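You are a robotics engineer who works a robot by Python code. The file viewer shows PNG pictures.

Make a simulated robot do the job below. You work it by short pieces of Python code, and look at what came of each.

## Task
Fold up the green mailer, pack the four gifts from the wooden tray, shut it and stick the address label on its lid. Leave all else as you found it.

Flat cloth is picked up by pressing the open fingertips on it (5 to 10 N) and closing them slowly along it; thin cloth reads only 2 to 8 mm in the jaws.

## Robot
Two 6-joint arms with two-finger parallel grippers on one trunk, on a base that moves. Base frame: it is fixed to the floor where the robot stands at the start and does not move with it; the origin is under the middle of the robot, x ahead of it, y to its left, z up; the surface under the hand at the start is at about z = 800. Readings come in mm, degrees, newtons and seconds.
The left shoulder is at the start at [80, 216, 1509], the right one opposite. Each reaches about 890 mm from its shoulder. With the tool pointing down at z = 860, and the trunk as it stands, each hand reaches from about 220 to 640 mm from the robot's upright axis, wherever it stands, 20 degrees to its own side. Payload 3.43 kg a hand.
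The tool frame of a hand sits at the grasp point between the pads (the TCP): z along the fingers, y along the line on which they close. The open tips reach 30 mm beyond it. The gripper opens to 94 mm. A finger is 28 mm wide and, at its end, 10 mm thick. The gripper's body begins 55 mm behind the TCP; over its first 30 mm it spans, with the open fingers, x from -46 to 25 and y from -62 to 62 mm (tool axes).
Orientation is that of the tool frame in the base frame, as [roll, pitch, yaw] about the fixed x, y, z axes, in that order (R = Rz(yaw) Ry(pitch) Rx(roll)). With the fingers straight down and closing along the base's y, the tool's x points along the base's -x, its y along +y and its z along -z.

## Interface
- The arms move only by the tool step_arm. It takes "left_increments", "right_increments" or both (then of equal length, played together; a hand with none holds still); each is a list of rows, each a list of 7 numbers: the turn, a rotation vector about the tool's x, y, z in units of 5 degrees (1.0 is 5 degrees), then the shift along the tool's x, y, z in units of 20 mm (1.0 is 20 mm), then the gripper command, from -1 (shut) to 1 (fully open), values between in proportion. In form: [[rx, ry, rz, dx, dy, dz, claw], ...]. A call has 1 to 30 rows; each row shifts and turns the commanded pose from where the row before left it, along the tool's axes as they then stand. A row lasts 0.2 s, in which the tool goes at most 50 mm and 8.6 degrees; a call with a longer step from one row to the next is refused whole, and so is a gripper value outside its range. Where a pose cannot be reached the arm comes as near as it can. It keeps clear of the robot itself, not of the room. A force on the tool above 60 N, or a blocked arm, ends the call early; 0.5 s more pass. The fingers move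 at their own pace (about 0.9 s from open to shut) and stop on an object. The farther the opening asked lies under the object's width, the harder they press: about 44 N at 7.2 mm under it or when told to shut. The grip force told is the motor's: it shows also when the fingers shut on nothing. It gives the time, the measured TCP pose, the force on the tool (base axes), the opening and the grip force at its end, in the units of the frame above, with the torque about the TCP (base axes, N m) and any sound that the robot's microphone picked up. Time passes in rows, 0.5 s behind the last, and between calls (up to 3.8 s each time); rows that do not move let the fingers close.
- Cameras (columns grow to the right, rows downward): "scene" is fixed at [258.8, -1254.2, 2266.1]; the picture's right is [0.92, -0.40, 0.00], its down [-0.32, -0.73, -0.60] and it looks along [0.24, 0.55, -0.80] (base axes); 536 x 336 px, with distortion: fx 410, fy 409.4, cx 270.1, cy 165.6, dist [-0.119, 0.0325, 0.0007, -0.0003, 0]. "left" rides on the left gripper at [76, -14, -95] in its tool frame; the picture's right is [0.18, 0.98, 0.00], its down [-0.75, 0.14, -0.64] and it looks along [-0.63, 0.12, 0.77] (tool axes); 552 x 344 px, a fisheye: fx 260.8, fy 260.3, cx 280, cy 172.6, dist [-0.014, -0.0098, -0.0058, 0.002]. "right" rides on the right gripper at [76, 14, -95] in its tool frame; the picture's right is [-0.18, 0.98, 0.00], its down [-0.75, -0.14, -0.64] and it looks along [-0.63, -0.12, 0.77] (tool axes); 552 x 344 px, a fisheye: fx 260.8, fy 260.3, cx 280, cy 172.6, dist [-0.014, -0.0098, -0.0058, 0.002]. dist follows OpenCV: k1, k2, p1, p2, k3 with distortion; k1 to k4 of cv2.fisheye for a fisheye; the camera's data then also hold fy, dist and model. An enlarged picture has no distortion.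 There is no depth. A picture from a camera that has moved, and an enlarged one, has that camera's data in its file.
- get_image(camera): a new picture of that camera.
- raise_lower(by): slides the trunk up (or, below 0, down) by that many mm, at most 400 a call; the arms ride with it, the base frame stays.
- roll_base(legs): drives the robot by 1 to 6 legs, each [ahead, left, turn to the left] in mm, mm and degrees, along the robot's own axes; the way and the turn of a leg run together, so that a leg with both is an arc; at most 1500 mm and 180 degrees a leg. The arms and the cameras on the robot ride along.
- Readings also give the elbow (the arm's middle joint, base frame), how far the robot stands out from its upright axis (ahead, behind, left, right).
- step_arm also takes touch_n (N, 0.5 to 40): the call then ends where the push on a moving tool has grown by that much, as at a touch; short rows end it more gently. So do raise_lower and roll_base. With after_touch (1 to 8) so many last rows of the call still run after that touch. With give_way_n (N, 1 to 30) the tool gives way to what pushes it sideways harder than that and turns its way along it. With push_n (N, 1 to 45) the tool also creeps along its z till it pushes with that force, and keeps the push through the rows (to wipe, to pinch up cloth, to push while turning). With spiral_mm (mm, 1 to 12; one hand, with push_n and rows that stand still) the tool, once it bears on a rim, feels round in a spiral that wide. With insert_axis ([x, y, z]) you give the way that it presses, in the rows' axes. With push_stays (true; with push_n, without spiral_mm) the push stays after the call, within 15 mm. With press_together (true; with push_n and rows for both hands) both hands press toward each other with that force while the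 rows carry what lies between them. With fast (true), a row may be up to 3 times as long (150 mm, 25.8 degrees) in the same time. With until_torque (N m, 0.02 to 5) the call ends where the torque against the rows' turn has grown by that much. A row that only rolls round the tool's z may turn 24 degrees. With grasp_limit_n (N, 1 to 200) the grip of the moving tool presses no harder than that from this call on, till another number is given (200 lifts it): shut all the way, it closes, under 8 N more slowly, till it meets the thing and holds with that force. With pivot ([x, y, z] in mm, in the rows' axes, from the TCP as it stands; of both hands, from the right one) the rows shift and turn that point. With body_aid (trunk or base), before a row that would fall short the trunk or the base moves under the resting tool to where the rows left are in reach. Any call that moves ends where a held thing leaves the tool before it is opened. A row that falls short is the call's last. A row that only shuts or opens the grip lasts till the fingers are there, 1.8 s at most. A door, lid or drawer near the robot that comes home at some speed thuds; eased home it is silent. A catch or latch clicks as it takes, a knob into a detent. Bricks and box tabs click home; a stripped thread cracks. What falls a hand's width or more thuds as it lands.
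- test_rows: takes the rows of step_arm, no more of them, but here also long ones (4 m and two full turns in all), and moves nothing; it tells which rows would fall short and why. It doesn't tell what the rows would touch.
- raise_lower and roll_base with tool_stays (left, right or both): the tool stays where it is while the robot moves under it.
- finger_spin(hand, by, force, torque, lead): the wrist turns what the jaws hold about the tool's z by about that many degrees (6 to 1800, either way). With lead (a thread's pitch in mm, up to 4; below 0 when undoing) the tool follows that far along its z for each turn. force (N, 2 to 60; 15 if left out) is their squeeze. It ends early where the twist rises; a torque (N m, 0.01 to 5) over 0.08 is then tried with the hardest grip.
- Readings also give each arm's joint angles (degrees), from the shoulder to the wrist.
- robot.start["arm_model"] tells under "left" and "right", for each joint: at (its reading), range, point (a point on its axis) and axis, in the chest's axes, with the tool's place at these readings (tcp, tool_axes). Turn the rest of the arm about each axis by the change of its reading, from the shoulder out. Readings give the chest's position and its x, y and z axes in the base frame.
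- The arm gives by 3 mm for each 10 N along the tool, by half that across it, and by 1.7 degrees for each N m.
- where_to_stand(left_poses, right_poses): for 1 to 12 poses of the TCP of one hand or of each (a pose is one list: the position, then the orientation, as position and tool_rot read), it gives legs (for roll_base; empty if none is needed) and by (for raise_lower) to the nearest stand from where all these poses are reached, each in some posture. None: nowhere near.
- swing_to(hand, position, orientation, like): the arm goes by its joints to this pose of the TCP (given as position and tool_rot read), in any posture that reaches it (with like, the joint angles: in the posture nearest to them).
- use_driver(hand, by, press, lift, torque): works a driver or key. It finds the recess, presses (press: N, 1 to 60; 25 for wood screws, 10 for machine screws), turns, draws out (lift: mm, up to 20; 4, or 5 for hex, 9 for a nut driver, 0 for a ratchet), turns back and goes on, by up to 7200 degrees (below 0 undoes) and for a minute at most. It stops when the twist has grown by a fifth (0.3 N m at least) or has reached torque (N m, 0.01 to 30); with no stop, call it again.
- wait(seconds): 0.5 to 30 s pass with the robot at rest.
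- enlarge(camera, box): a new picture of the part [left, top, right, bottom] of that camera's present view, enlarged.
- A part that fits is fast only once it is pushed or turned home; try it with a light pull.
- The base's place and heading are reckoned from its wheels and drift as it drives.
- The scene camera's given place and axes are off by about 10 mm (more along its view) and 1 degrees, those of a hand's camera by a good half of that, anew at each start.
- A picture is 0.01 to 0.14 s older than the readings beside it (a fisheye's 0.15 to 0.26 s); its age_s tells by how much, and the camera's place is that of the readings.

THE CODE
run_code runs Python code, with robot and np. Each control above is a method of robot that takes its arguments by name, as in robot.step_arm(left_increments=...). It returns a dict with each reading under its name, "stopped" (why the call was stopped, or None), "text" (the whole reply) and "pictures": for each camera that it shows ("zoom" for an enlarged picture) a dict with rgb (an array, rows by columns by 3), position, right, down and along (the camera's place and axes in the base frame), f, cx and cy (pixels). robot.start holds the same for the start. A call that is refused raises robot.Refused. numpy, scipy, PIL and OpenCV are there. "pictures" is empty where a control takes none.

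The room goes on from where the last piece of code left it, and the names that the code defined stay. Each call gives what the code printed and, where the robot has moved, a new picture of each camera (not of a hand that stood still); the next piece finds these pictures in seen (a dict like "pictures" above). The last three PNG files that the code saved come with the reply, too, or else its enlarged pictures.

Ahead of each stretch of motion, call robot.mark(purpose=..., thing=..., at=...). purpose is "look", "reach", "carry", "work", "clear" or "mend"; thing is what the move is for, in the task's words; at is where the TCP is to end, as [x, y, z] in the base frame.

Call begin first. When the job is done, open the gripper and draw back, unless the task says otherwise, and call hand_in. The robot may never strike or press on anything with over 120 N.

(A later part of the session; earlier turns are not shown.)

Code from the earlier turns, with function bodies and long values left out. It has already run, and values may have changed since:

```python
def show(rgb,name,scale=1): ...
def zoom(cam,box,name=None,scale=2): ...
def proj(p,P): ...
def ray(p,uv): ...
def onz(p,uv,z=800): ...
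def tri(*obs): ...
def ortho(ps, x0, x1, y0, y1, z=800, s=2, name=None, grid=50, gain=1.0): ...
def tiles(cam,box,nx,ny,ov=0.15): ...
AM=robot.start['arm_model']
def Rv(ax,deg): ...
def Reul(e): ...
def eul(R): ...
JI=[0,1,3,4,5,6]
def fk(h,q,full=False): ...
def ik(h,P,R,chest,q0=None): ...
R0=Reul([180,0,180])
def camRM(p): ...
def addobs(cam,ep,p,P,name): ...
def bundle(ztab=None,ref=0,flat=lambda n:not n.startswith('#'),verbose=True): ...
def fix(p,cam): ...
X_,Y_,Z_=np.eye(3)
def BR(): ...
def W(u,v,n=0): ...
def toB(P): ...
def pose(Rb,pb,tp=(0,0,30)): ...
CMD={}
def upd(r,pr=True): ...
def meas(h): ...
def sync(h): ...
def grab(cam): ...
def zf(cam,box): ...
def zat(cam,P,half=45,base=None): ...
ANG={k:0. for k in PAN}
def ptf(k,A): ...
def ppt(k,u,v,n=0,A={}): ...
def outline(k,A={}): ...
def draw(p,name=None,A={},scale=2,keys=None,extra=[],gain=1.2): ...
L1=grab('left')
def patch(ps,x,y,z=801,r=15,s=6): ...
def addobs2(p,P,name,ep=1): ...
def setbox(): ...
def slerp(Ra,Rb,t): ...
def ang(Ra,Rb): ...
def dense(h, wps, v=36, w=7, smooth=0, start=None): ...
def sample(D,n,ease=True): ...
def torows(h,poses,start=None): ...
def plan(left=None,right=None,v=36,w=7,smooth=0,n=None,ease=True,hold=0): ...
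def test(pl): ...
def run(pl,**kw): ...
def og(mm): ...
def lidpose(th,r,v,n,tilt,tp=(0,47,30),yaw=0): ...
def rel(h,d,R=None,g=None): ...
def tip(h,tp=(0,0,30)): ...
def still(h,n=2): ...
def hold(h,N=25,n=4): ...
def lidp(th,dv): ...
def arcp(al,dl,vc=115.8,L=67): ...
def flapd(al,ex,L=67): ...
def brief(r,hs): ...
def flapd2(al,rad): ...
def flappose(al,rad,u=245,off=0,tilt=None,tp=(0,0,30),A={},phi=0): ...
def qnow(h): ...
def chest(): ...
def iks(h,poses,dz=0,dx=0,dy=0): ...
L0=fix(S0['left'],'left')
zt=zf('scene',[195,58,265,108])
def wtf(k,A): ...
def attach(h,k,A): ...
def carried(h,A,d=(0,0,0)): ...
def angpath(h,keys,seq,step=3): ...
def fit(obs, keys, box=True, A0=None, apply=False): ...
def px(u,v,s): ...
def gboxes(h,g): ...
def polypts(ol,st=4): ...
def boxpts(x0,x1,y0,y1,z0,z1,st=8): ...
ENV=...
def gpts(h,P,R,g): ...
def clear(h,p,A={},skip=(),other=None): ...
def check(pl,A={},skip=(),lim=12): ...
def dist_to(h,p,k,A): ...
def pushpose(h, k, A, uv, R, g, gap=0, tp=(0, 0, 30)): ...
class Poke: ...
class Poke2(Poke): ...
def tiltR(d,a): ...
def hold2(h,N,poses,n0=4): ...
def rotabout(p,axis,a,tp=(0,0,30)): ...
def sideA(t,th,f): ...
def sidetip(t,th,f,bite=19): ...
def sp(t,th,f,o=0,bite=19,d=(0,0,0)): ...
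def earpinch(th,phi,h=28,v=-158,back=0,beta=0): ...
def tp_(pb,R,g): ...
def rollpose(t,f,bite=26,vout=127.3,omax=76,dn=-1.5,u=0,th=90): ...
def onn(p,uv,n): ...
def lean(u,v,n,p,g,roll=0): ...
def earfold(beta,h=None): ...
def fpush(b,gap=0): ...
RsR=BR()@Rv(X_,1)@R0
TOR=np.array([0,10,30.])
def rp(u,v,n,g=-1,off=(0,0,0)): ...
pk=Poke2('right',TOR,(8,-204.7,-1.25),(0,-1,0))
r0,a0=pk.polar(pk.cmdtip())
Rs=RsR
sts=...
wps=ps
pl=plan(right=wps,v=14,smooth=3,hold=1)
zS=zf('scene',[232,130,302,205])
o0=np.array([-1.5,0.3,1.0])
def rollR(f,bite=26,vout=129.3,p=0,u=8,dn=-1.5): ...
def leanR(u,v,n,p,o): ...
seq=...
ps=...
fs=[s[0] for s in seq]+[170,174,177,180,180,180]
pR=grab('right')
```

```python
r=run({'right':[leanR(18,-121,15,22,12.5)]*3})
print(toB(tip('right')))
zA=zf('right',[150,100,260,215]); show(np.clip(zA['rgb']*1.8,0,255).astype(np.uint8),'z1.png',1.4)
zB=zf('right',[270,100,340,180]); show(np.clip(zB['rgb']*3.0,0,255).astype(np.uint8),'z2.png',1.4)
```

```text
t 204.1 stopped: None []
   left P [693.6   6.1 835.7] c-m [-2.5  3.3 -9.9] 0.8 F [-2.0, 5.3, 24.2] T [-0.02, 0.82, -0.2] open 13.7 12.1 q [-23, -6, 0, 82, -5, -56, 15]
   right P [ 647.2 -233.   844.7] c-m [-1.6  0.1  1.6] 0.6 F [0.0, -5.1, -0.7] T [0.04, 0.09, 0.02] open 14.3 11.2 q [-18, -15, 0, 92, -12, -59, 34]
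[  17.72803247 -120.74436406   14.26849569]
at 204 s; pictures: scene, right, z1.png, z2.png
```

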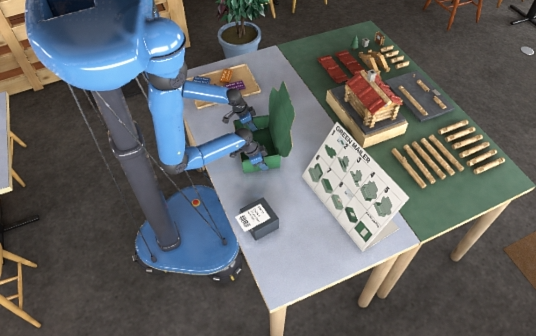

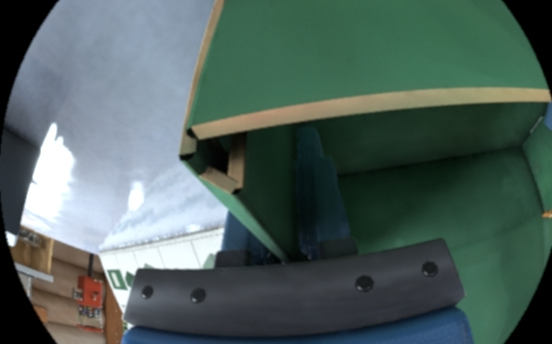

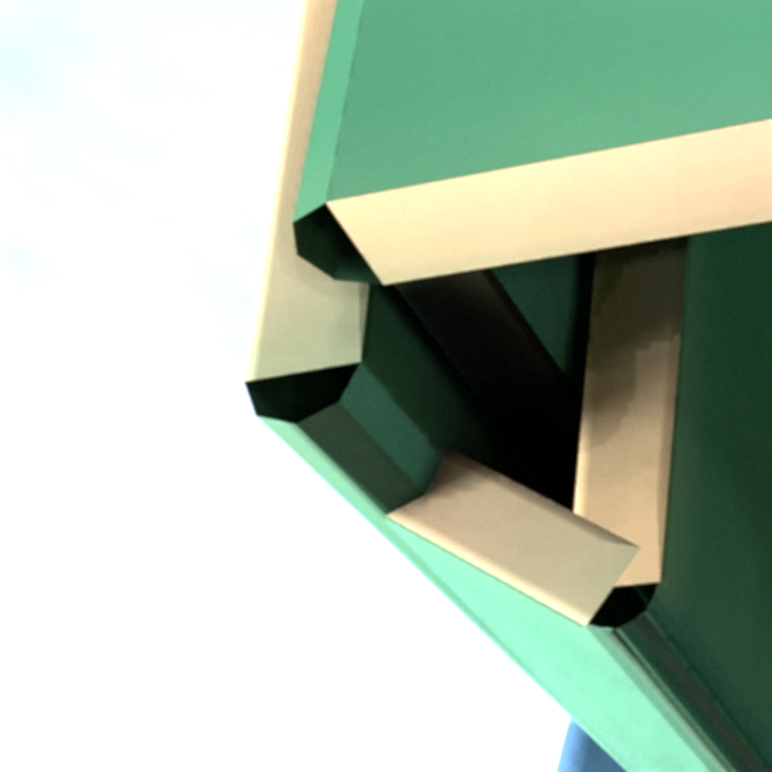

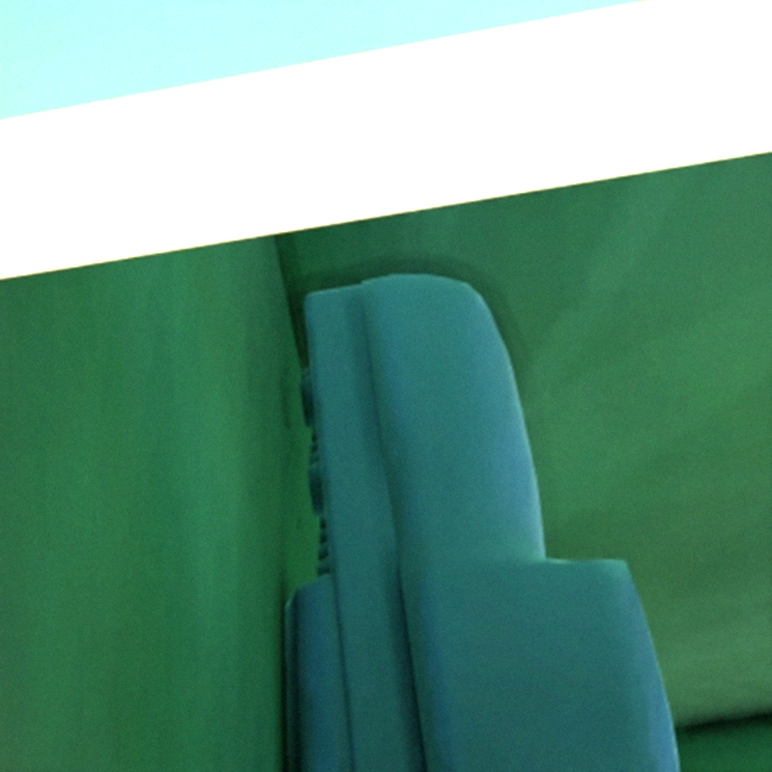

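```python
robot.mark(purpose='work',thing='right side wall of the green mailer: press its tabs home',at=leanR(18,-122,5,22,12)[0].round().tolist())
ps=[leanR(17,v,n,22,12) for v,n in ((-122,12),(-123,9),(-123,6),(-123,3),(-123,0),(-123,-3),(-123,-6),(-123,-8),(-123,-8))]
r=run({'right':ps},touch_n=38)
print(toB(tip('right')))
zA=zf('right',[150,100,260,215]); show(np.clip(zA['rgb']*1.8,0,255).astype(np.uint8),'z1.png',1.2)
zB=zf('left',[0,95,60,160]); show(np.clip(zB['rgb']*3.0,0,255).astype(np.uint8),'z2.png',1.4)
```

```text
t 206.1 stopped: None []
   left P [693.6   6.  835.8] c-m [ -2.5   3.4 -10. ] 0.9 F [-0.3, 2.3, 20.9] T [0.1, 0.82, -0.12] open 13.7 11.7 q [-23, -5, 0, 82, -5, -56, 15]
   right P [ 645.4 -233.6  835.2] c-m [ -1.2  -1.  -11.9] 1.3 F [-4.3, -5.2, 34.8] T [-0.03, 0.8, -0.18] open 13.8 8.8 q [-18, -14, 0, 90, -12, -58, 34]
[  15.79897772 -121.84716403    4.65522971]
at 206 s; pictures: scene, right, z1.png, z2.png
```

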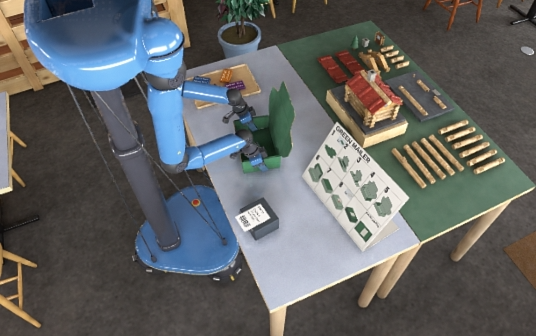

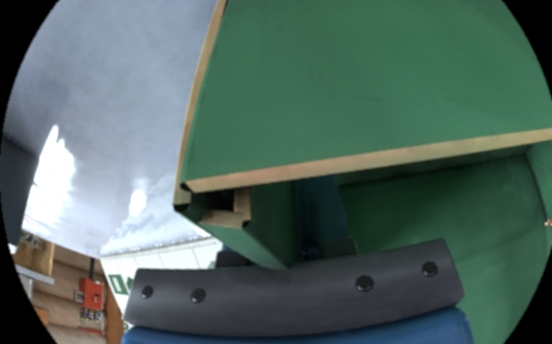

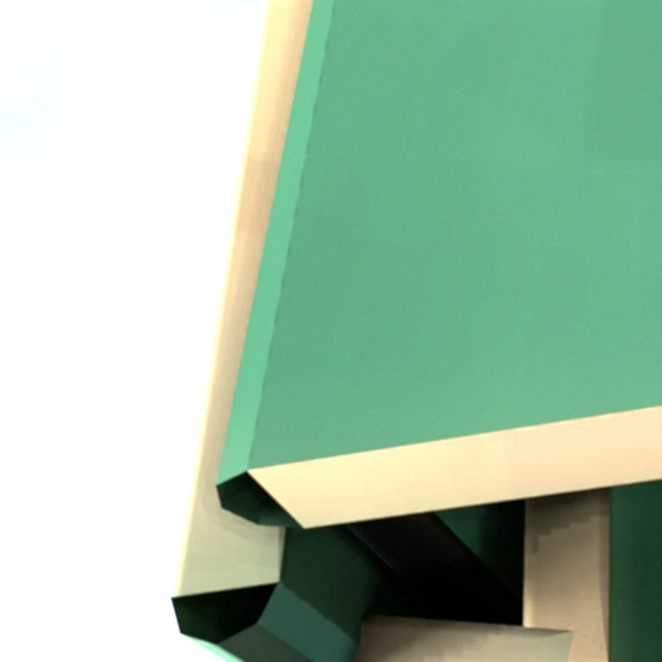

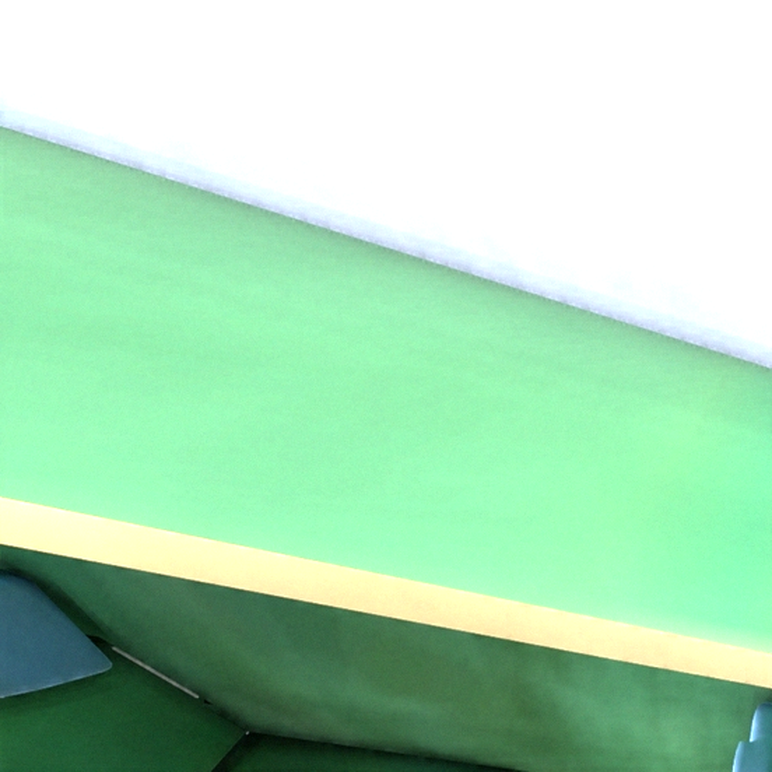

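```python
ps=[leanR(17,-123,-8,22,17.5),leanR(18.5,-123,-7.5,23,17.5),leanR(20,-123,-7,24,17.5),leanR(20,-123,-7,24,17.5),leanR(20,-123,-7,24,17.5)]
r=run({'right':ps})
print(toB(tip('right')))
zA=zf('right',[160,160,270,260]); show(np.clip(zA['rgb']*1.8,0,255).astype(np.uint8),'z1.png',1.2)
zB=zf('left',[5,120,35,150]); show(np.clip(zB['rgb']*3.0,0,255).astype(np.uint8),'z2.png',1.4)
```

```text
t 207.7 stopped: None ['heard: click, click']
   left P [693.6   6.  835.8] c-m [ -2.5   3.4 -10. ] 0.9 F [1.7, 3.1, 19.8] T [0.1, 0.95, -0.13] open 13.7 12.1 q [-23, -5, 0, 81, -5, -56, 15]
   right P [ 647.3 -232.8  836.3] c-m [ -1.1  -2.2 -12.4] 1.9 F [-7.4, -6.1, 37.1] T [0.46, 1.2, 0.21] open 17.5 0.1 q [-18, -15, 0, 90, -12, -56, 34]
[  18.12403521 -120.38485316    6.00481844]
at 208 s; pictures: scene, right, z1.png, z2.png
```

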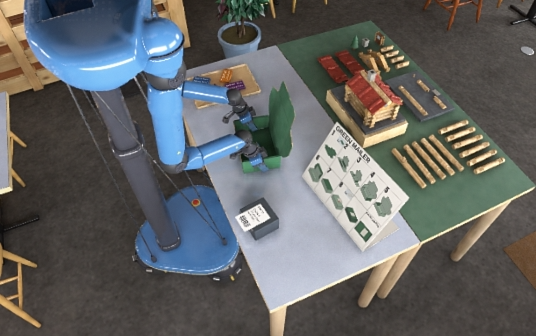

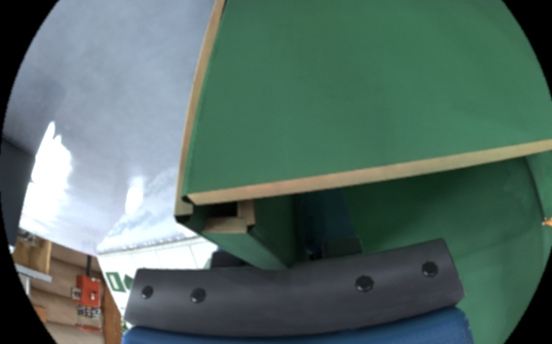

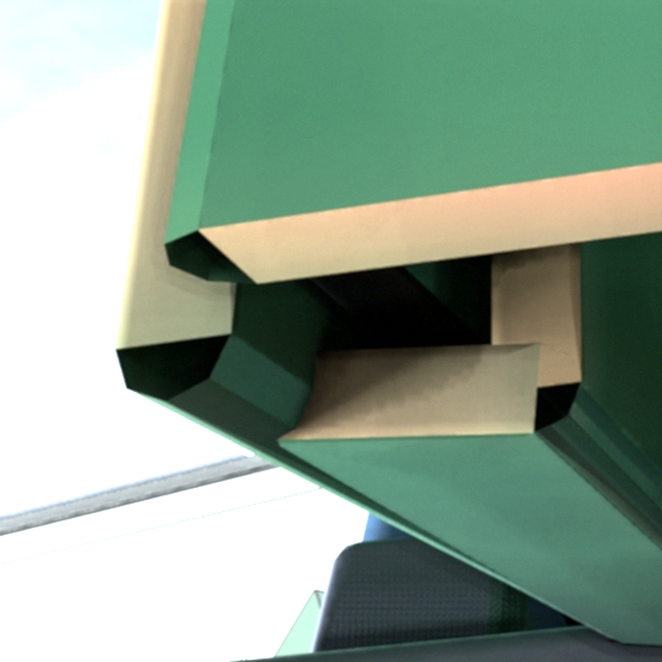

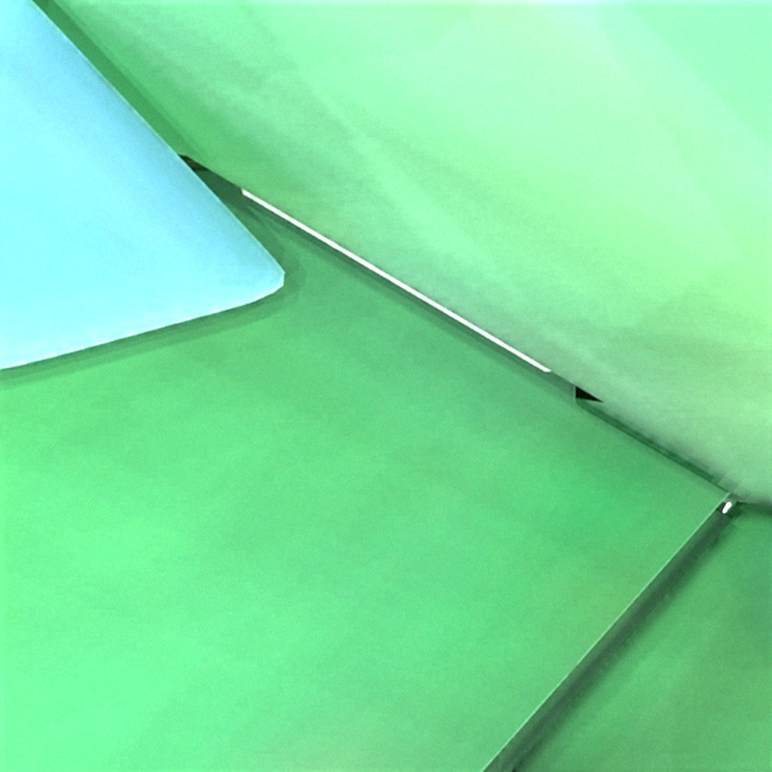

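```python
ANG.update({'outR':90,'ridgeR':88,'inR':92,'earBR':90,'earFR':90})
zT=zf('scene',[185,58,265,112]); show(zT['rgb'],'z1.png',2.2)
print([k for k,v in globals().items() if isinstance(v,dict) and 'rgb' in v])
print({k:(v.min(0).round(),v.max(0).round()) for k,v in ENV.items()})
```

```text
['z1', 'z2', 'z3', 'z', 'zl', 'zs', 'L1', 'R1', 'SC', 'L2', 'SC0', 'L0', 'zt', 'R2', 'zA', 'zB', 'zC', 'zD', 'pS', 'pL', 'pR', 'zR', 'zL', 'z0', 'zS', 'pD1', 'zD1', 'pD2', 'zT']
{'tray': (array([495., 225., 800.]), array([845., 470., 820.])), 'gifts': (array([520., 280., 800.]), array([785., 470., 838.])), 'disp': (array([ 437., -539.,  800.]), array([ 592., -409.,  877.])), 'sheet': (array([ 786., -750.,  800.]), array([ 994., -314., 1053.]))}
at 208 s; pictures: z1.png
```

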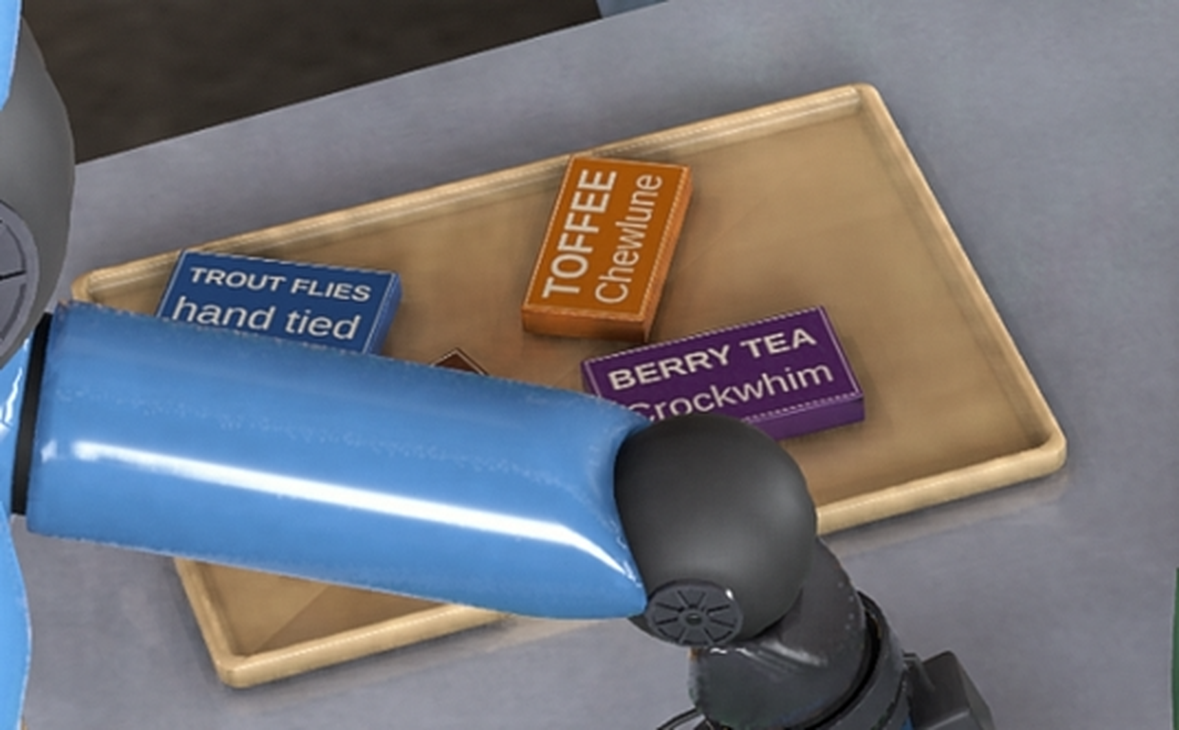

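```python
for k in ('zt','L0','L1','L2','zs','zl','SC','SC0'): p=globals()[k]; print(k,p['rgb'].shape,np.round(p['position'],1),p.get('model'),[x for x in p if x not in('rgb','position','right','down','along','f','fy','cx','cy','dist','model')])
print(np.round(zT['position'],1))
show(zt['rgb'],'z1.png',2.2); show(L1['rgb'],'z2.png',2); show(L0['rgb'],'z3.png',2)
```

```text
zt (332, 536, 3) [  253.9 -1231.3  2241.3] None ['age_s', 'cam', 'raw']
L0 (344, 552, 3) [ 417.4  -65.8 1185.9] fisheye ['age_s', 'cam', 'raw']
L1 (344, 552, 3) [ 684.2 -143.9 1100. ] fisheye ['age_s', 'cam', 'raw']
L2 (344, 552, 3) [ 606.5    6.  1031.7] fisheye ['age_s', 'cam', 'raw']
zs (332, 536, 3) [  258.8 -1254.2  2266.1] None ['age_s']
zl (552, 552, 3) [ 414.3  -62.7 1187.8] None ['age_s']
SC (336, 536, 3) [  253.9 -1231.3  2241.3] radial ['age_s', 'cam', 'raw']
SC0 (336, 536, 3) [  253.9 -1231.3  2241.3] radial ['age_s', 'cam', 'raw']
[  253.9 -1231.3  2241.3]
at 208 s; pictures: z1.png, z2.png, z3.png
```

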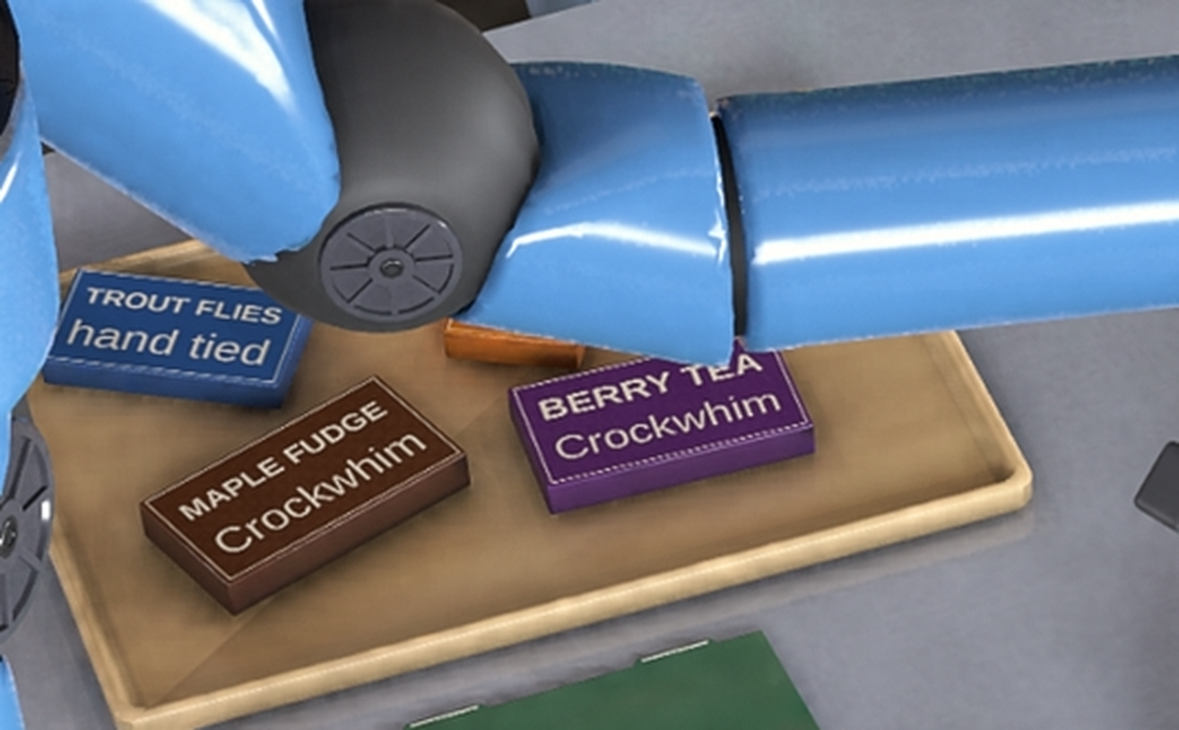

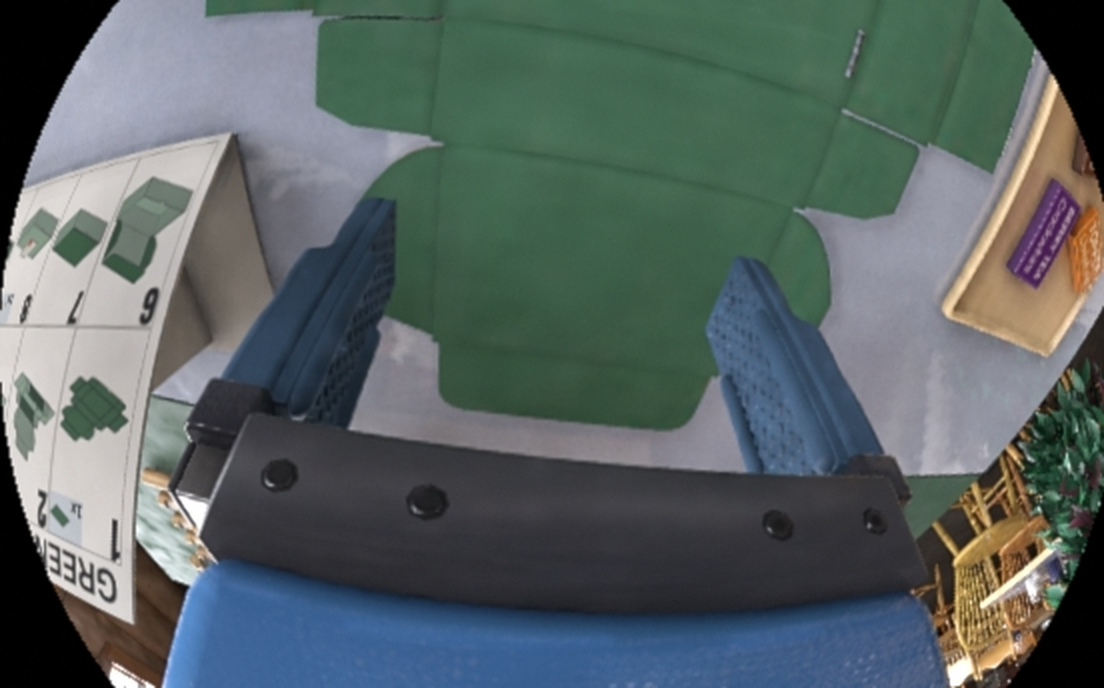

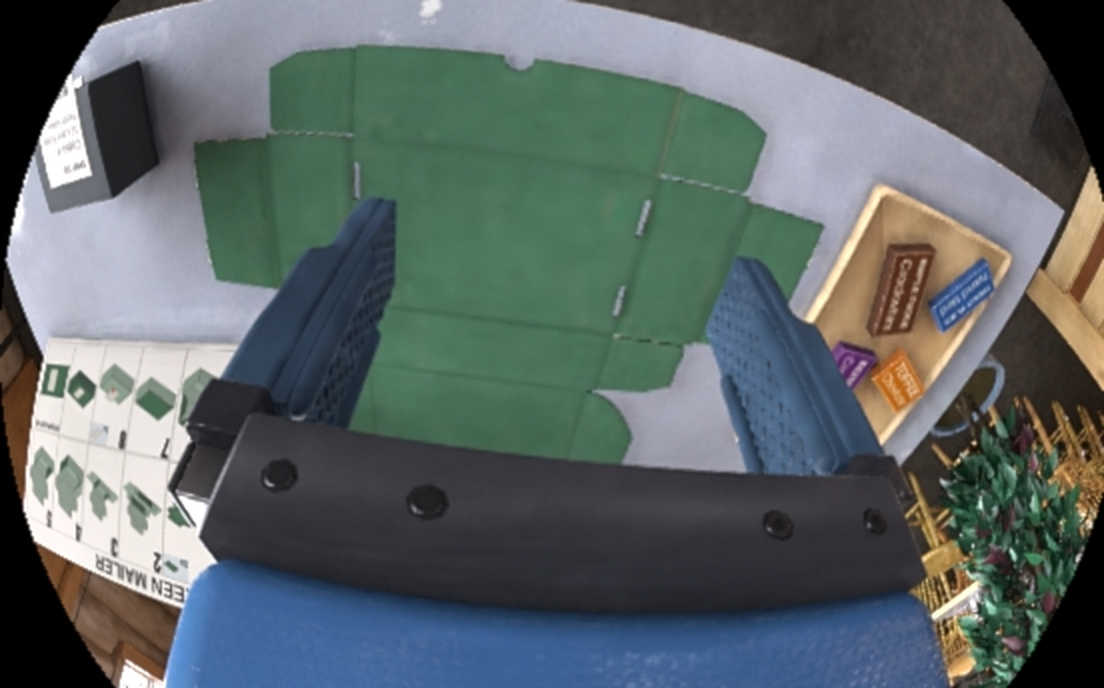

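```python
from scipy.optimize import least_squares
def gcorn(g):
    x,y,yaw,L,Wd,zt_,z0_=g; R=Rv(Z_,yaw); return np.array([[x,y,0]+R@[a*L/2,b*Wd/2,0]+[0,0,z] for z in(zt_,z0_) for a,b in((-1,1),(1,1),(1,-1),(-1,-1))])
# corner numbers: 0 (-,+) 1 (+,+) 2 (+,-) 3 (-,-); 4-7 the same below
GO={'fudge':[(zt,px(141,506,2.2),0),(zt,px(376,375,2.2),1),(zt,px(468,453,2.2),2),(zt,px(229,589,2.2),3),(zt,px(235,614,2.2),7),(zt,px(470,484,2.2),6),(L0,px(934,246,2),0),(L0,px(891,245,2),3),(L0,px(873,334,2),2),(L0,px(911,333,2),1)],
'tea':[(zt,px(509,388,2.2),0),(zT,px(822,306,2.2),1),(zt,px(815,424,2.2),2),(zt,px(547,487,2.2),3),(zt,px(551,515,2.2),7),(zt,px(815,452,2.2),6),(L1,px(1058,180,2),3),(L1,px(1035,287,2),1)],
'flies':[(zt,px(77,267,2.2),0),(zT,px(400,274,2.2),1),(zt,px(281,388,2.2),2),(zt,px(43,361,2.2),3),(zt,px(282,408,2.2),6),(zt,px(46,383,2.2),7),(L0,px(987,259,2),0),(L0,px(942,333,2),2)],
'toffee':[(zT,px(524,305,2.2),0),(zT,px(573,156,2.2),1),(zT,px(692,166,2.2),2),(zT,px(645,317,2.2),3),(zT,px(645,340,2.2),7),(zT,px(525,331,2.2),4),(L0,px(905,351,2),0)]}
G0={'fudge':[595,325,15,105,55,830,806],'tea':[725,305,-5,100,50,830,806],'flies':[570,420,-30,90,50,826,806],'toffee':[710,395,60,80,50,830,806]}
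def gfit(obs,g0,wz=0.05,w=None):
    def res(g):
        C=gcorn(g); r=[]
        for p,uv,i in obs:
            o,d=ray(p,uv); e=C[i]-o; r+=list((e-d*(e@d))*(w.get(p['cam'],1) if w else 1))
        return np.r_[r,(g[6]-g0[6])*wz,(g[5]-g0[5])*0.01]
    s=least_squares(res,g0); return s.x,np.linalg.norm(res(s.x)[:-2].reshape(-1,3),axis=1).round(1)
GF={}
for k in GO:
    for obs in ([o for o in GO[k] if o[0]['cam']=='scene'],GO[k]):
        g,e=gfit(obs,G0[k],wz=0.3 if obs is not GO[k] else 0.02); print(k,g.round(1),e)
        if obs is not GO[k]: GF[k]=g
```

```text
fudge [591.7 322.6  17.  103.5  55.  819.6 806. ] [0.4 0.4 0.5 0.7 0.5 0.6]
fudge [591.5 324.1  17.8 105.5  54.7 814.7 804.5] [3.9 2.7 2.1 2.6 1.4 1.4 3.4 6.4 2.8 1.7]
tea [721.2 307.1  -4.8  98.6  54.7 819.3 806. ] [0.5 0.6 0.6 0.3 0.1 0.1]
tea [721.  309.   -4.5  98.9  55.9 815.7 804.9] [2.2 0.9 2.1 2.  0.5 0.4 4.  3.4]
flies [576.5 422.5 -32.9  89.1  51.  816.3 806. ] [1.1 0.5 0.8 0.7 0.3 0.1]
flies [566.3 388.9 -24.5  87.4  26.9 842.6 827. ] [17.7  8.8  9.6  0.2  6.1  4.1 25.5 13.6]
toffee [709.9 405.1  57.7  91.3  48.7 818.4 806. ] [0.5 0.3 0.3 0.4 0.8 0.7]
toffee [714.7 422.   58.5  94.9  48.5 802.5 792.4] [2.1 0.2 0.7 1.5 0.8 1.1 3.5]
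at 208 s; pictures: none, as the robot has not moved
```

```python
m=AM['right']; print(JI,[m['range'][i] for i in range(7)],[m['at'][i] for i in range(7)]); print(np.round(m['point']),np.round(m['tcp']),np.round(m['axis'],2))
def LA(al,back=87): return {'back':back,'lid':180-back-al}
def flappinch(al,beta,phi,s=100,d=35,back=0,side='R',cam=1):
    sg=-1 if side=='R' else 1; A=LA(al); A['dust'+side]=beta; Rw,tw=wtf('dust'+side,A); f=np.radians(phi)
    zt=np.array([-np.cos(f),-sg*np.sin(f),0]); xt=cam*np.array([-np.sin(f),sg*np.cos(f),0]); R=Rw@np.c_[xt,np.cross(zt,xt),zt]
    T=Rw@[156.555+s,sg*(114.31+d),-1.3]+tw-back*R[:,2]; return (T-R@[0,0,30],R)
seq=[(105,0),(100,30),(95,60),(90,97),(75,97),(55,97)]
for dx in (0,-100,-200):
  for cam in (1,-1):
    for phi in (45,55):
        ps=[flappinch(a,b,phi,cam=cam) for a,b in seq]
        q=np.array([20,10,60,40,-80,-110]) if cam==1 else np.array([20,10,60,40,-80,60]); out=[]
        for p in ps:
            q,e,mg=ik('right',p[0],p[1],chest()+[dx,0,0],q); out.append((np.round(q).astype(int).tolist(),round(e)))
        print(dx,cam,phi,out)
```

```text
[0, 1, 3, 4, 5, 6] [[-107.0, 107.0], [-66.0, 124.0], [0.0, 0.0], [2.0, 147.0], [-164.0, 164.0], [-115.0, 115.0], [-172.0, 172.0]] [31.08, 14.38, 0.0, 91.93, 0.0, -106.32, -31.08]
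[[  80. -216.  102.]
 [  80. -216.    0.]
 [ 103. -229. -105.]
 [ 188. -280. -342.]
 [ 280. -336. -349.]
 [ 458. -443. -288.]
 [ 458. -443. -358.]] [ 458. -443. -493.] [[ 0.   -0.   -1.  ]
 [-0.52 -0.86  0.  ]
 [ 0.    0.    0.  ]
 [-0.52 -0.86  0.  ]
 [ 0.82 -0.5   0.28]
 [-0.52 -0.86  0.  ]
 [ 0.   -0.   -1.  ]]
0 1 45 [([22, 14, 78, 45, -109, -85], 0), ([21, -6, 106, 40, -90, -61], 0), ([5, -22, 120, 19, -62, -26], 0), ([-30, -21, 117, -35, -67, 55], 0), ([-43, -26, 109, -60, -61, 83], 0), ([-59, -24, 87, -87, -73, 118], 0)]
0 1 55 [([25, 14, 72, 53, -107, -88], 0), ([25, -8, 103, 50, -86, -69], 0), ([9, -26, 117, 30, -48, -37], 0), ([-35, -23, 113, -50, -61, 68], 0), ([-48, -26, 102, -74, -63, 98], 0), ([-61, -19, 76, -96, -80, 128], 0)]
0 -1 45 [([22, 14, 78, 45, -109, 95], 0), ([21, -6, 106, 40, -90, 119], 0), ([5, -22, 120, 19, -62, 154], 0), ([3, -29, 118, 15, -41, 172], 93), ([-2, -35, 111, 18, -13, 172], 88), ([-59, -24, 87, 93, 74, 118], 0)]
0 -1 55 [([25, 14, 72, 53, -107, 92], 0), ([25, -8, 103, 50, -86, 111], 0), ([9, -26, 117, 30, -48, 143], 0), ([0, -32, 114, 16, -25, 172], 91), ([-48, -26, 102, 106, 63, 98], 0), ([-61, -19, 76, 84, 81, 128], 0)]
-100 1 45 [([18, 33, 49, 44, -99, -89], 0), ([16, 9, 89, 39, -86, -59], 0), ([4, -6, 106, 18, -64, -23], 0), ([-21, -7, 105, -30, -64, 45], 0), ([-28, -14, 100, -53, -51, 70], 0), ([-37, -14, 81, -95, -53, 116], 0)]
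-100 1 55 [([21, 34, 40, 52, -97, -95], 0), ([19, 7, 87, 49, -80, -66], 0), ([6, -10, 105, 26, -50, -31], 0), ([-24, -10, 102, -43, -55, 57], 0), ([-31, -14, 93, -72, -48, 88], 0), ([-38, -10, 68, -109, -61, 130], 0)]
-100 -1 45 [([18, 33, 49, 44, -99, 91], 0), ([16, 9, 89, 39, -86, 121], 0), ([4, -6, 106, 18, -64, 157], 0), ([1, -13, 106, 13, -45, 172], 97), ([-2, -20, 101, 17, -17, 172], 90), ([-37, -14, 81, 85, 53, 116], 0)]
-100 -1 55 [([21, 34, 40, 52, -97, 85], 0), ([19, 7, 87, 49, -80, 114], 0), ([6, -10, 105, 26, -50, 149], 0), ([-1, -16, 103, 14, -29, 172], 93), ([-31, -14, 93, 108, 48, 88], 0), ([-38, -10, 68, 71, 61, 130], 0)]
-200 1 45 [([15, 54, 12, 44, -79, -98], 34), ([14, 56, 2, 49, -65, -87], 49), ([9, 54, 2, 47, -48, -64], 124), ([-23, 50, 2, -64, -53, 92], 116), ([-28, 38, 2, -104, -59, 136], 106), ([-28, 29, 2, -126, -70, 159], 55)]
-200 1 55 [([17, 52, 12, 53, -79, -102], 41), ([17, 53, 2, 63, -65, -99], 48), ([13, 45, 2, 88, -47, -107], 125), ([-2, 38, 2, 164, -27, -154], 167), ([1, 30, 2, 164, -56, -163], 151), ([2, 24, 2, 164, -72, -171], 123)]
-200 -1 45 [([15, 54, 12, 44, -79, 82], 34), ([14, 56, 2, 49, -65, 93], 49), ([9, 54, 2, 47, -48, 116], 124), ([-23, 50, 2, 116, 53, 92], 116), ([-28, 38, 2, 77, 59, 136], 106), ([-28, 29, 2, 54, 70, 159], 55)]
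-200 -1 55 [([17, 52, 12, 53, -79, 78], 41), ([17, 53, 2, 63, -65, 81], 48), ([13, 45, 2, 88, -47, 73], 125), ([-2, 38, 2, 164, -28, 25], 167), ([1, 30, 2, 164, -56, 17], 151), ([2, 24, 2, 164, -72, 9], 123)]
at 208 s; pictures: none, as the robot has not moved
```

```python
for phi in (45,55):
    ps=[leanR(0,-125,100,22,40),flappinch(105,0,phi,back=70)+(0,)]+[flappinch(a,b,phi)+(0,) for a,b in [(105,0),(102,15),(100,30),(97,45),(95,60),(92,80),(90,97),(82,97),(75,97),(65,97),(55,97),(50,97)]]+[flappinch(50,97,phi,back=40)+(0,),flappinch(50,97,phi,back=80)+(0,)]
    test({'right':ps})
    for a,b in [(105,0),(95,60),(90,97),(75,97),(55,97),(50,97)]:
        A=LA(a); A.update(dustR=b,tuck=72,dustL=97); p=flappinch(a,b,phi)+(og(7),)
        print(phi,a,b,toB(p[0]+p[1]@[0,0,30]).round(),clear('right',p,A,skip=('dustR','hand'))[:4])
```

```text
16 rows: right hand would fall short: row 2, 14, 15, 16 (row 2: joint 5 at its end (1 is at the shoulder); short by 11.0 mm and 5.0 degrees; no clear posture reaches the last pose from here; it does with the base 0.0 mm ahead and 100.0 to the left; it does with the tool turned by [2.0, -3.0, 30.0] degrees about the base axes; with body_aid the robot looks for a place from which the rows are in reach)
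45 105 0 [ 111. -149.  173.] [(23.9, 'lid', 'tip'), (54.6, 'tuck', 'tip'), (94.5, 'outR', 'tip'), (94.8, 'ridgeR', 'tip')]
45 95 60 [  63. -133.  179.] [(25.0, 'lid', 'tip'), (26.6, 'tuck', 'rail'), (89.7, 'ridgeR', 'tip'), (90.9, 'outR', 'tip')]
45 90 97 [  49. -111.  176.] [(3.2, 'tuck', 'rail'), (23.5, 'lid', 'tip'), (85.9, 'ridgeR', 'tip'), (87.2, 'inR', 'tip')]
45 75 97 [  24. -111.  164.] [(3.2, 'tuck', 'rail'), (23.5, 'lid', 'tip'), (66.0, 'front', 'cam'), (71.0, 'ridgeR', 'tip')]
45 55 97 [  -2. -111.  138.] [(3.2, 'tuck', 'rail'), (23.5, 'lid', 'tip'), (37.0, 'front', 'cam'), (43.2, 'ridgeR', 'tip')]
45 50 97 [  -7. -111.  131.] [(3.2, 'tuck', 'rail'), (23.5, 'lid', 'tip'), (35.1, 'front', 'cam'), (35.2, 'ridgeR', 'tip')]
16 rows: right hand would fall short: row 14, 15, 16 (row 14: the arm would meet the robot's body; short by 9.0 mm and 4.0 degrees; no clear posture reaches the last pose from here; it does with the base -71.0 mm ahead and 71.0 to the left; it does with the tool turned by [-3.0, -2.0, 30.0] degrees about the base axes; with body_aid the robot looks for a place from which the rows are in reach)
55 105 0 [ 111. -149.  173.] [(25.8, 'lid', 'tip'), (55.8, 'tuck', 'tip'), (92.4, 'outR', 'tip'), (92.6, 'ridgeR', 'tip')]
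55 95 60 [  63. -133.  179.] [(26.9, 'lid', 'tip'), (40.7, 'tuck', 'rail'), (87.9, 'ridgeR', 'tip'), (89.2, 'outR', 'tip')]
55 90 97 [  49. -111.  176.] [(14.5, 'tuck', 'cam2'), (25.3, 'lid', 'tip'), (81.8, 'front', 'cam'), (83.9, 'ridgeR', 'cam')]
55 75 97 [  24. -111.  164.] [(14.5, 'tuck', 'cam2'), (25.3, 'lid', 'tip'), (40.6, 'front', 'cam'), (51.4, 'ridgeR', 'cam')]
55 55 97 [  -2. -111.  138.] [(14.5, 'tuck', 'cam2'), (24.4, 'front', 'cam'), (25.3, 'lid', 'tip'), (33.6, 'ridgeR', 'rail')]
55 50 97 [  -7. -111.  131.] [(14.5, 'tuck', 'cam2'), (18.6, 'table', ''), (20.3, 'front', 'rail'), (20.3, 'outR', 'rail')]
at 208 s; pictures: scene
```

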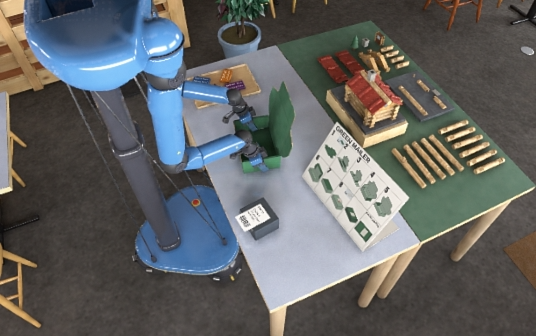

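```python
def down(x,y,z,yaw,o): 
    R=Rv(Z_,yaw)@R0; return (np.array([x,y,z+30.]),R,og(o))
def gpose(k,z,o,sh=0):
    g=GF[k]; a=np.radians(g[2]); return down(g[0]+sh*np.cos(a),g[1]+sh*np.sin(a),z,g[2],o)
L=[lean(19,123.5,8,22,og(34)),lean(19,123,14,22,og(40)),lean(12,123,60,14,og(46)),lean(5,128,105,6,og(56)),gpose('tea',915,70,-25),gpose('tea',885,70,5)]
Rr=[leanR(19,-121.5,8,24,34),leanR(19,-121.5,14,24,40),leanR(12,-121.5,60,16,40),leanR(5,-126,105,8,40)]
Rpark=(W(10,-235,135)-slerp(BR()@R0,flappinch(105,0,50)[1],0.25)@[0,0,30],slerp(BR()@R0,flappinch(105,0,50)[1],0.25),og(36))
p0={'left':[lean(19,124.5,1,22,og(30)),L[0],L[1]],'right':[leanR(19.5,-122,0,24,30),Rr[0],Rr[1]]}
DL=dense('left',L[2:],36,7,14,start=L[1][:2]); DR=dense('right',Rr[2:]+[Rpark],24,7,14,start=Rr[1][:2])
nL=int(np.ceil(DL[3][-1]))+2; nR=int(np.ceil(DR[3][-1]))+2; print(nL,nR)
a=sample(DL,nL); b=sample(DR,nR); a=[(p[0],p[1],max(p[2],og(40))) for p in a]; b=[(p[0],p[1],max(p[2],og(36))) for p in b]
n=max(nL,nR); pl={'left':p0['left']+a+[a[-1]]*(n-nL),'right':p0['right']+b+[b[-1]]*(n-nR)}
check({h:p[2:] for h,p in pl.items()},{},lim=20); test(pl)
```

```text
14 11
left 15 rows; near: {'ridgeL': (2.8, 'rail', 0), 'inL': (4.1, 'rail', 0), 'outL': (4.3, 'rail', 0), 'earFL': (8.5, 'rail', 0), 'floor': (8.9, 'tip', 0), 'table': (11.3, '', 0), 'front': (15.8, 'cam', 0), 'earBL': (16.3, 'finger', 0)}
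right 15 rows; near: {'ridgeR': (1.9, 'rail', 0), 'inR': (3.2, 'rail', 0), 'outR': (3.4, 'rail', 0), 'earFR': (7.5, 'rail', 0), 'floor': (9.3, 'tip', 0), 'table': (11.8, '', 0), 'front': (14.8, 'cam', 0), 'earBR': (12.9, 'finger', 1)}
17 rows: every row is in reach
at 208 s; pictures: scene
```

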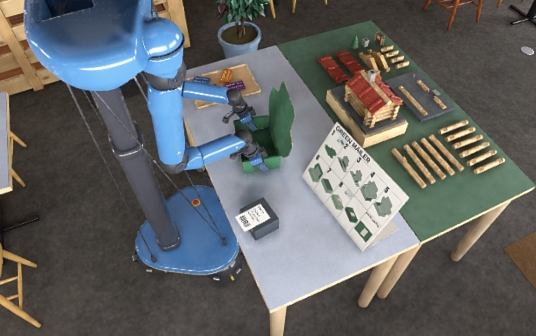

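```python
def up(h,dz,o,f=1):
    P,R=meas(h); C,Rc=CMD[h]; return (C+(P-C)*f+[0,0,dz],Rc,og(o))
p0={h:[up(h,0,36,0.1),up(h,0,40,0.3),up(h,0,40,0.7),up(h,3,40),up(h,12,40)] for h in('left','right')}
print([toB(p0[h][-1][0]+p0[h][-1][1]@[0,0,30]).round(1) for h in p0])
DL=dense('left',L[2:],36,7,14,start=p0['left'][-1][:2]); DR=dense('right',Rr[2:]+[Rpark],24,7,14,start=p0['right'][-1][:2])
a=sample(DL,14); b=sample(DR,11); a=[(p[0],p[1],max(p[2],og(40))) for p in a]; b=[(p[0],p[1],max(p[2],og(38))) for p in b]
pl={'left':p0['left']+a,'right':p0['right']+b+[b[-1]]*3}
robot.mark(purpose='reach',thing='gift: berry tea',at=gpose('tea',807,70,15)[0].round().tolist())
r=run(pl,grasp_limit_n=200)
pL=grab('left'); pR=grab('right')
def gl(k): C=gcorn(GF[k]); return [C[:4],C[4:]]
draw(pL,'l.png',{},2,keys=[],extra=sum([gl(k) for k in GF],[]))
draw(pR,'r.png',{},2)
zS=zf('scene',[225,100,305,185]); draw(zS,'s.png',{},2,gain=1.4)
```

```text
[array([ 13.6, 123. ,  17.5]), array([  19. , -120.6,   18.4])]
t 212.6 stopped: None []
   left P [730.5 303.1 915.3] c-m [-4.3  3.5 -0.3] 0.4 F [0.6, -0.1, -0.1] T [-0.01, -0.02, 0.01] open 69.7 0.0 q [23, 10, 0, 81, 0, -91, -28]
   right P [ 624.2 -350.6  964.5] c-m [-1.4 -0.9  2.1] 0.8 F [-1.0, 0.7, -0.9] T [0.0, 0.0, -0.05] open 38.2 0.1 q [22, -13, 0, 114, 14, -99, -26]
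at 213 s; pictures: scene, right, left, l.png, r.png, s.png
```

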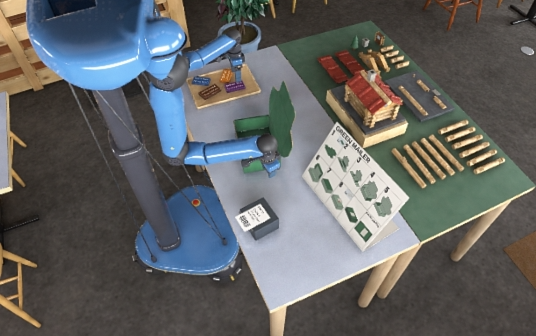

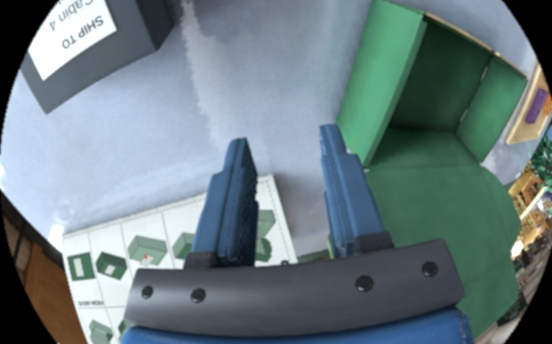

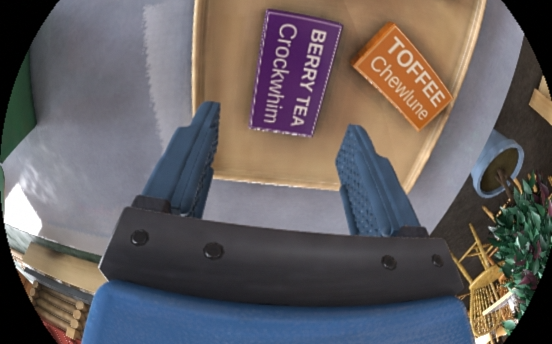

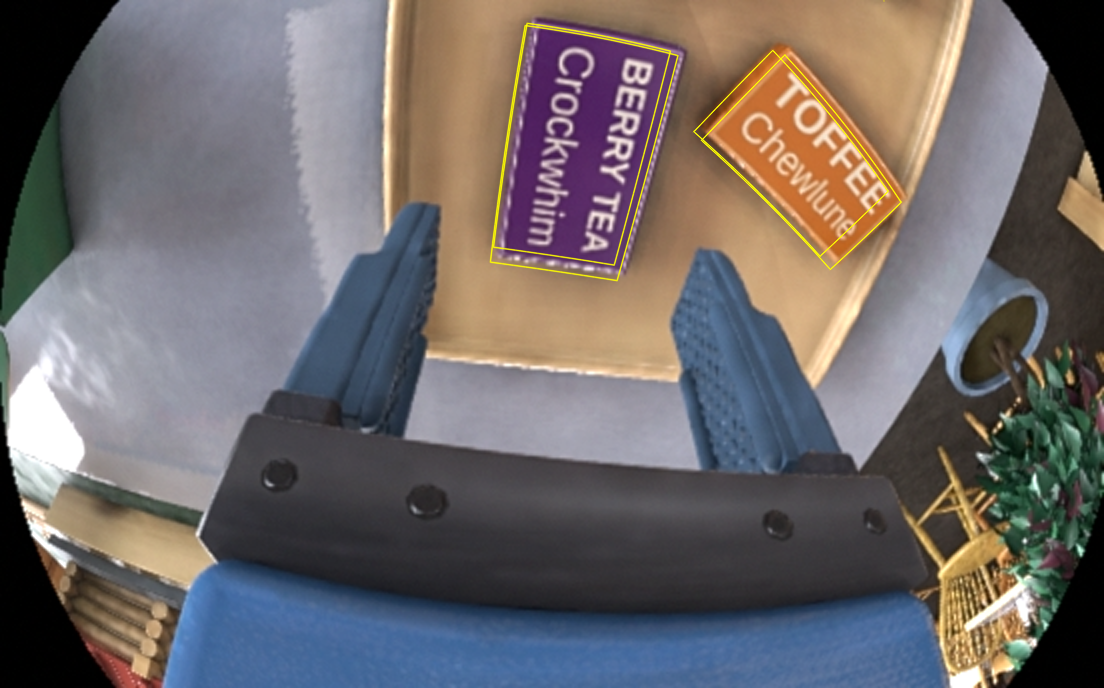

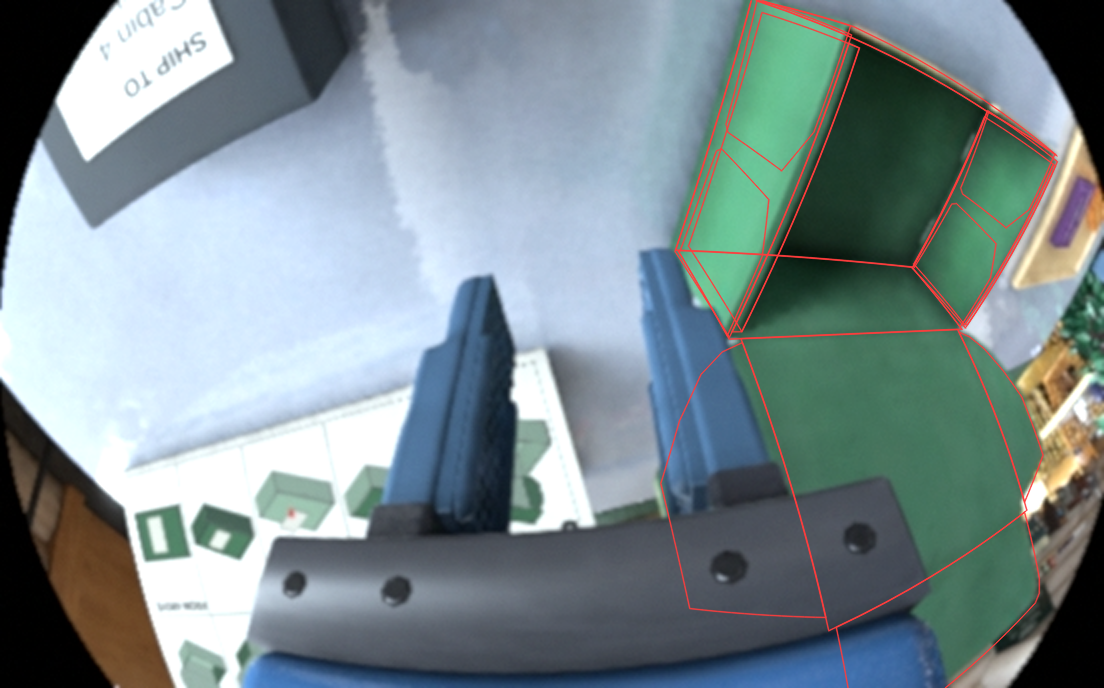

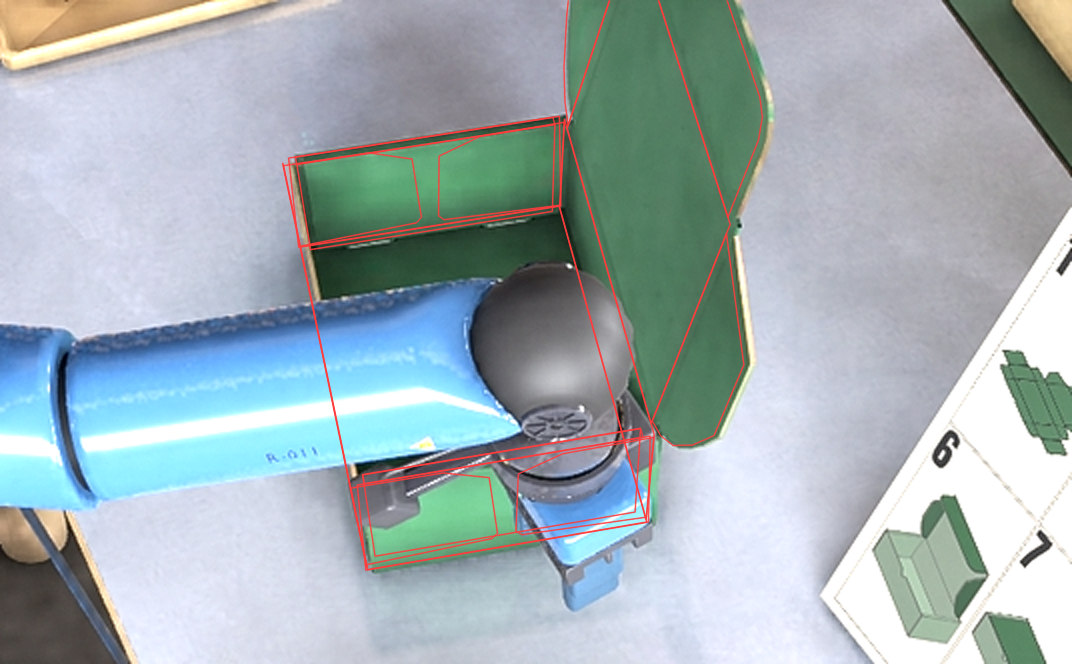

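```python
zG=zf('left',[235,0,465,150]); show(zG['rgb'],'z1.png',2)
zT=zf('scene',[185,58,265,112]); show(zT['rgb'],'z2.png',2.2)
z=zf('scene',[236,108,276,138]); show(np.clip(z['rgb']*1.7,0,255).astype(np.uint8),'z3.png',1.6); zW=z
pD3=pR
```

```text
at 213 s; pictures: z1.png, z2.png, z3.png
```

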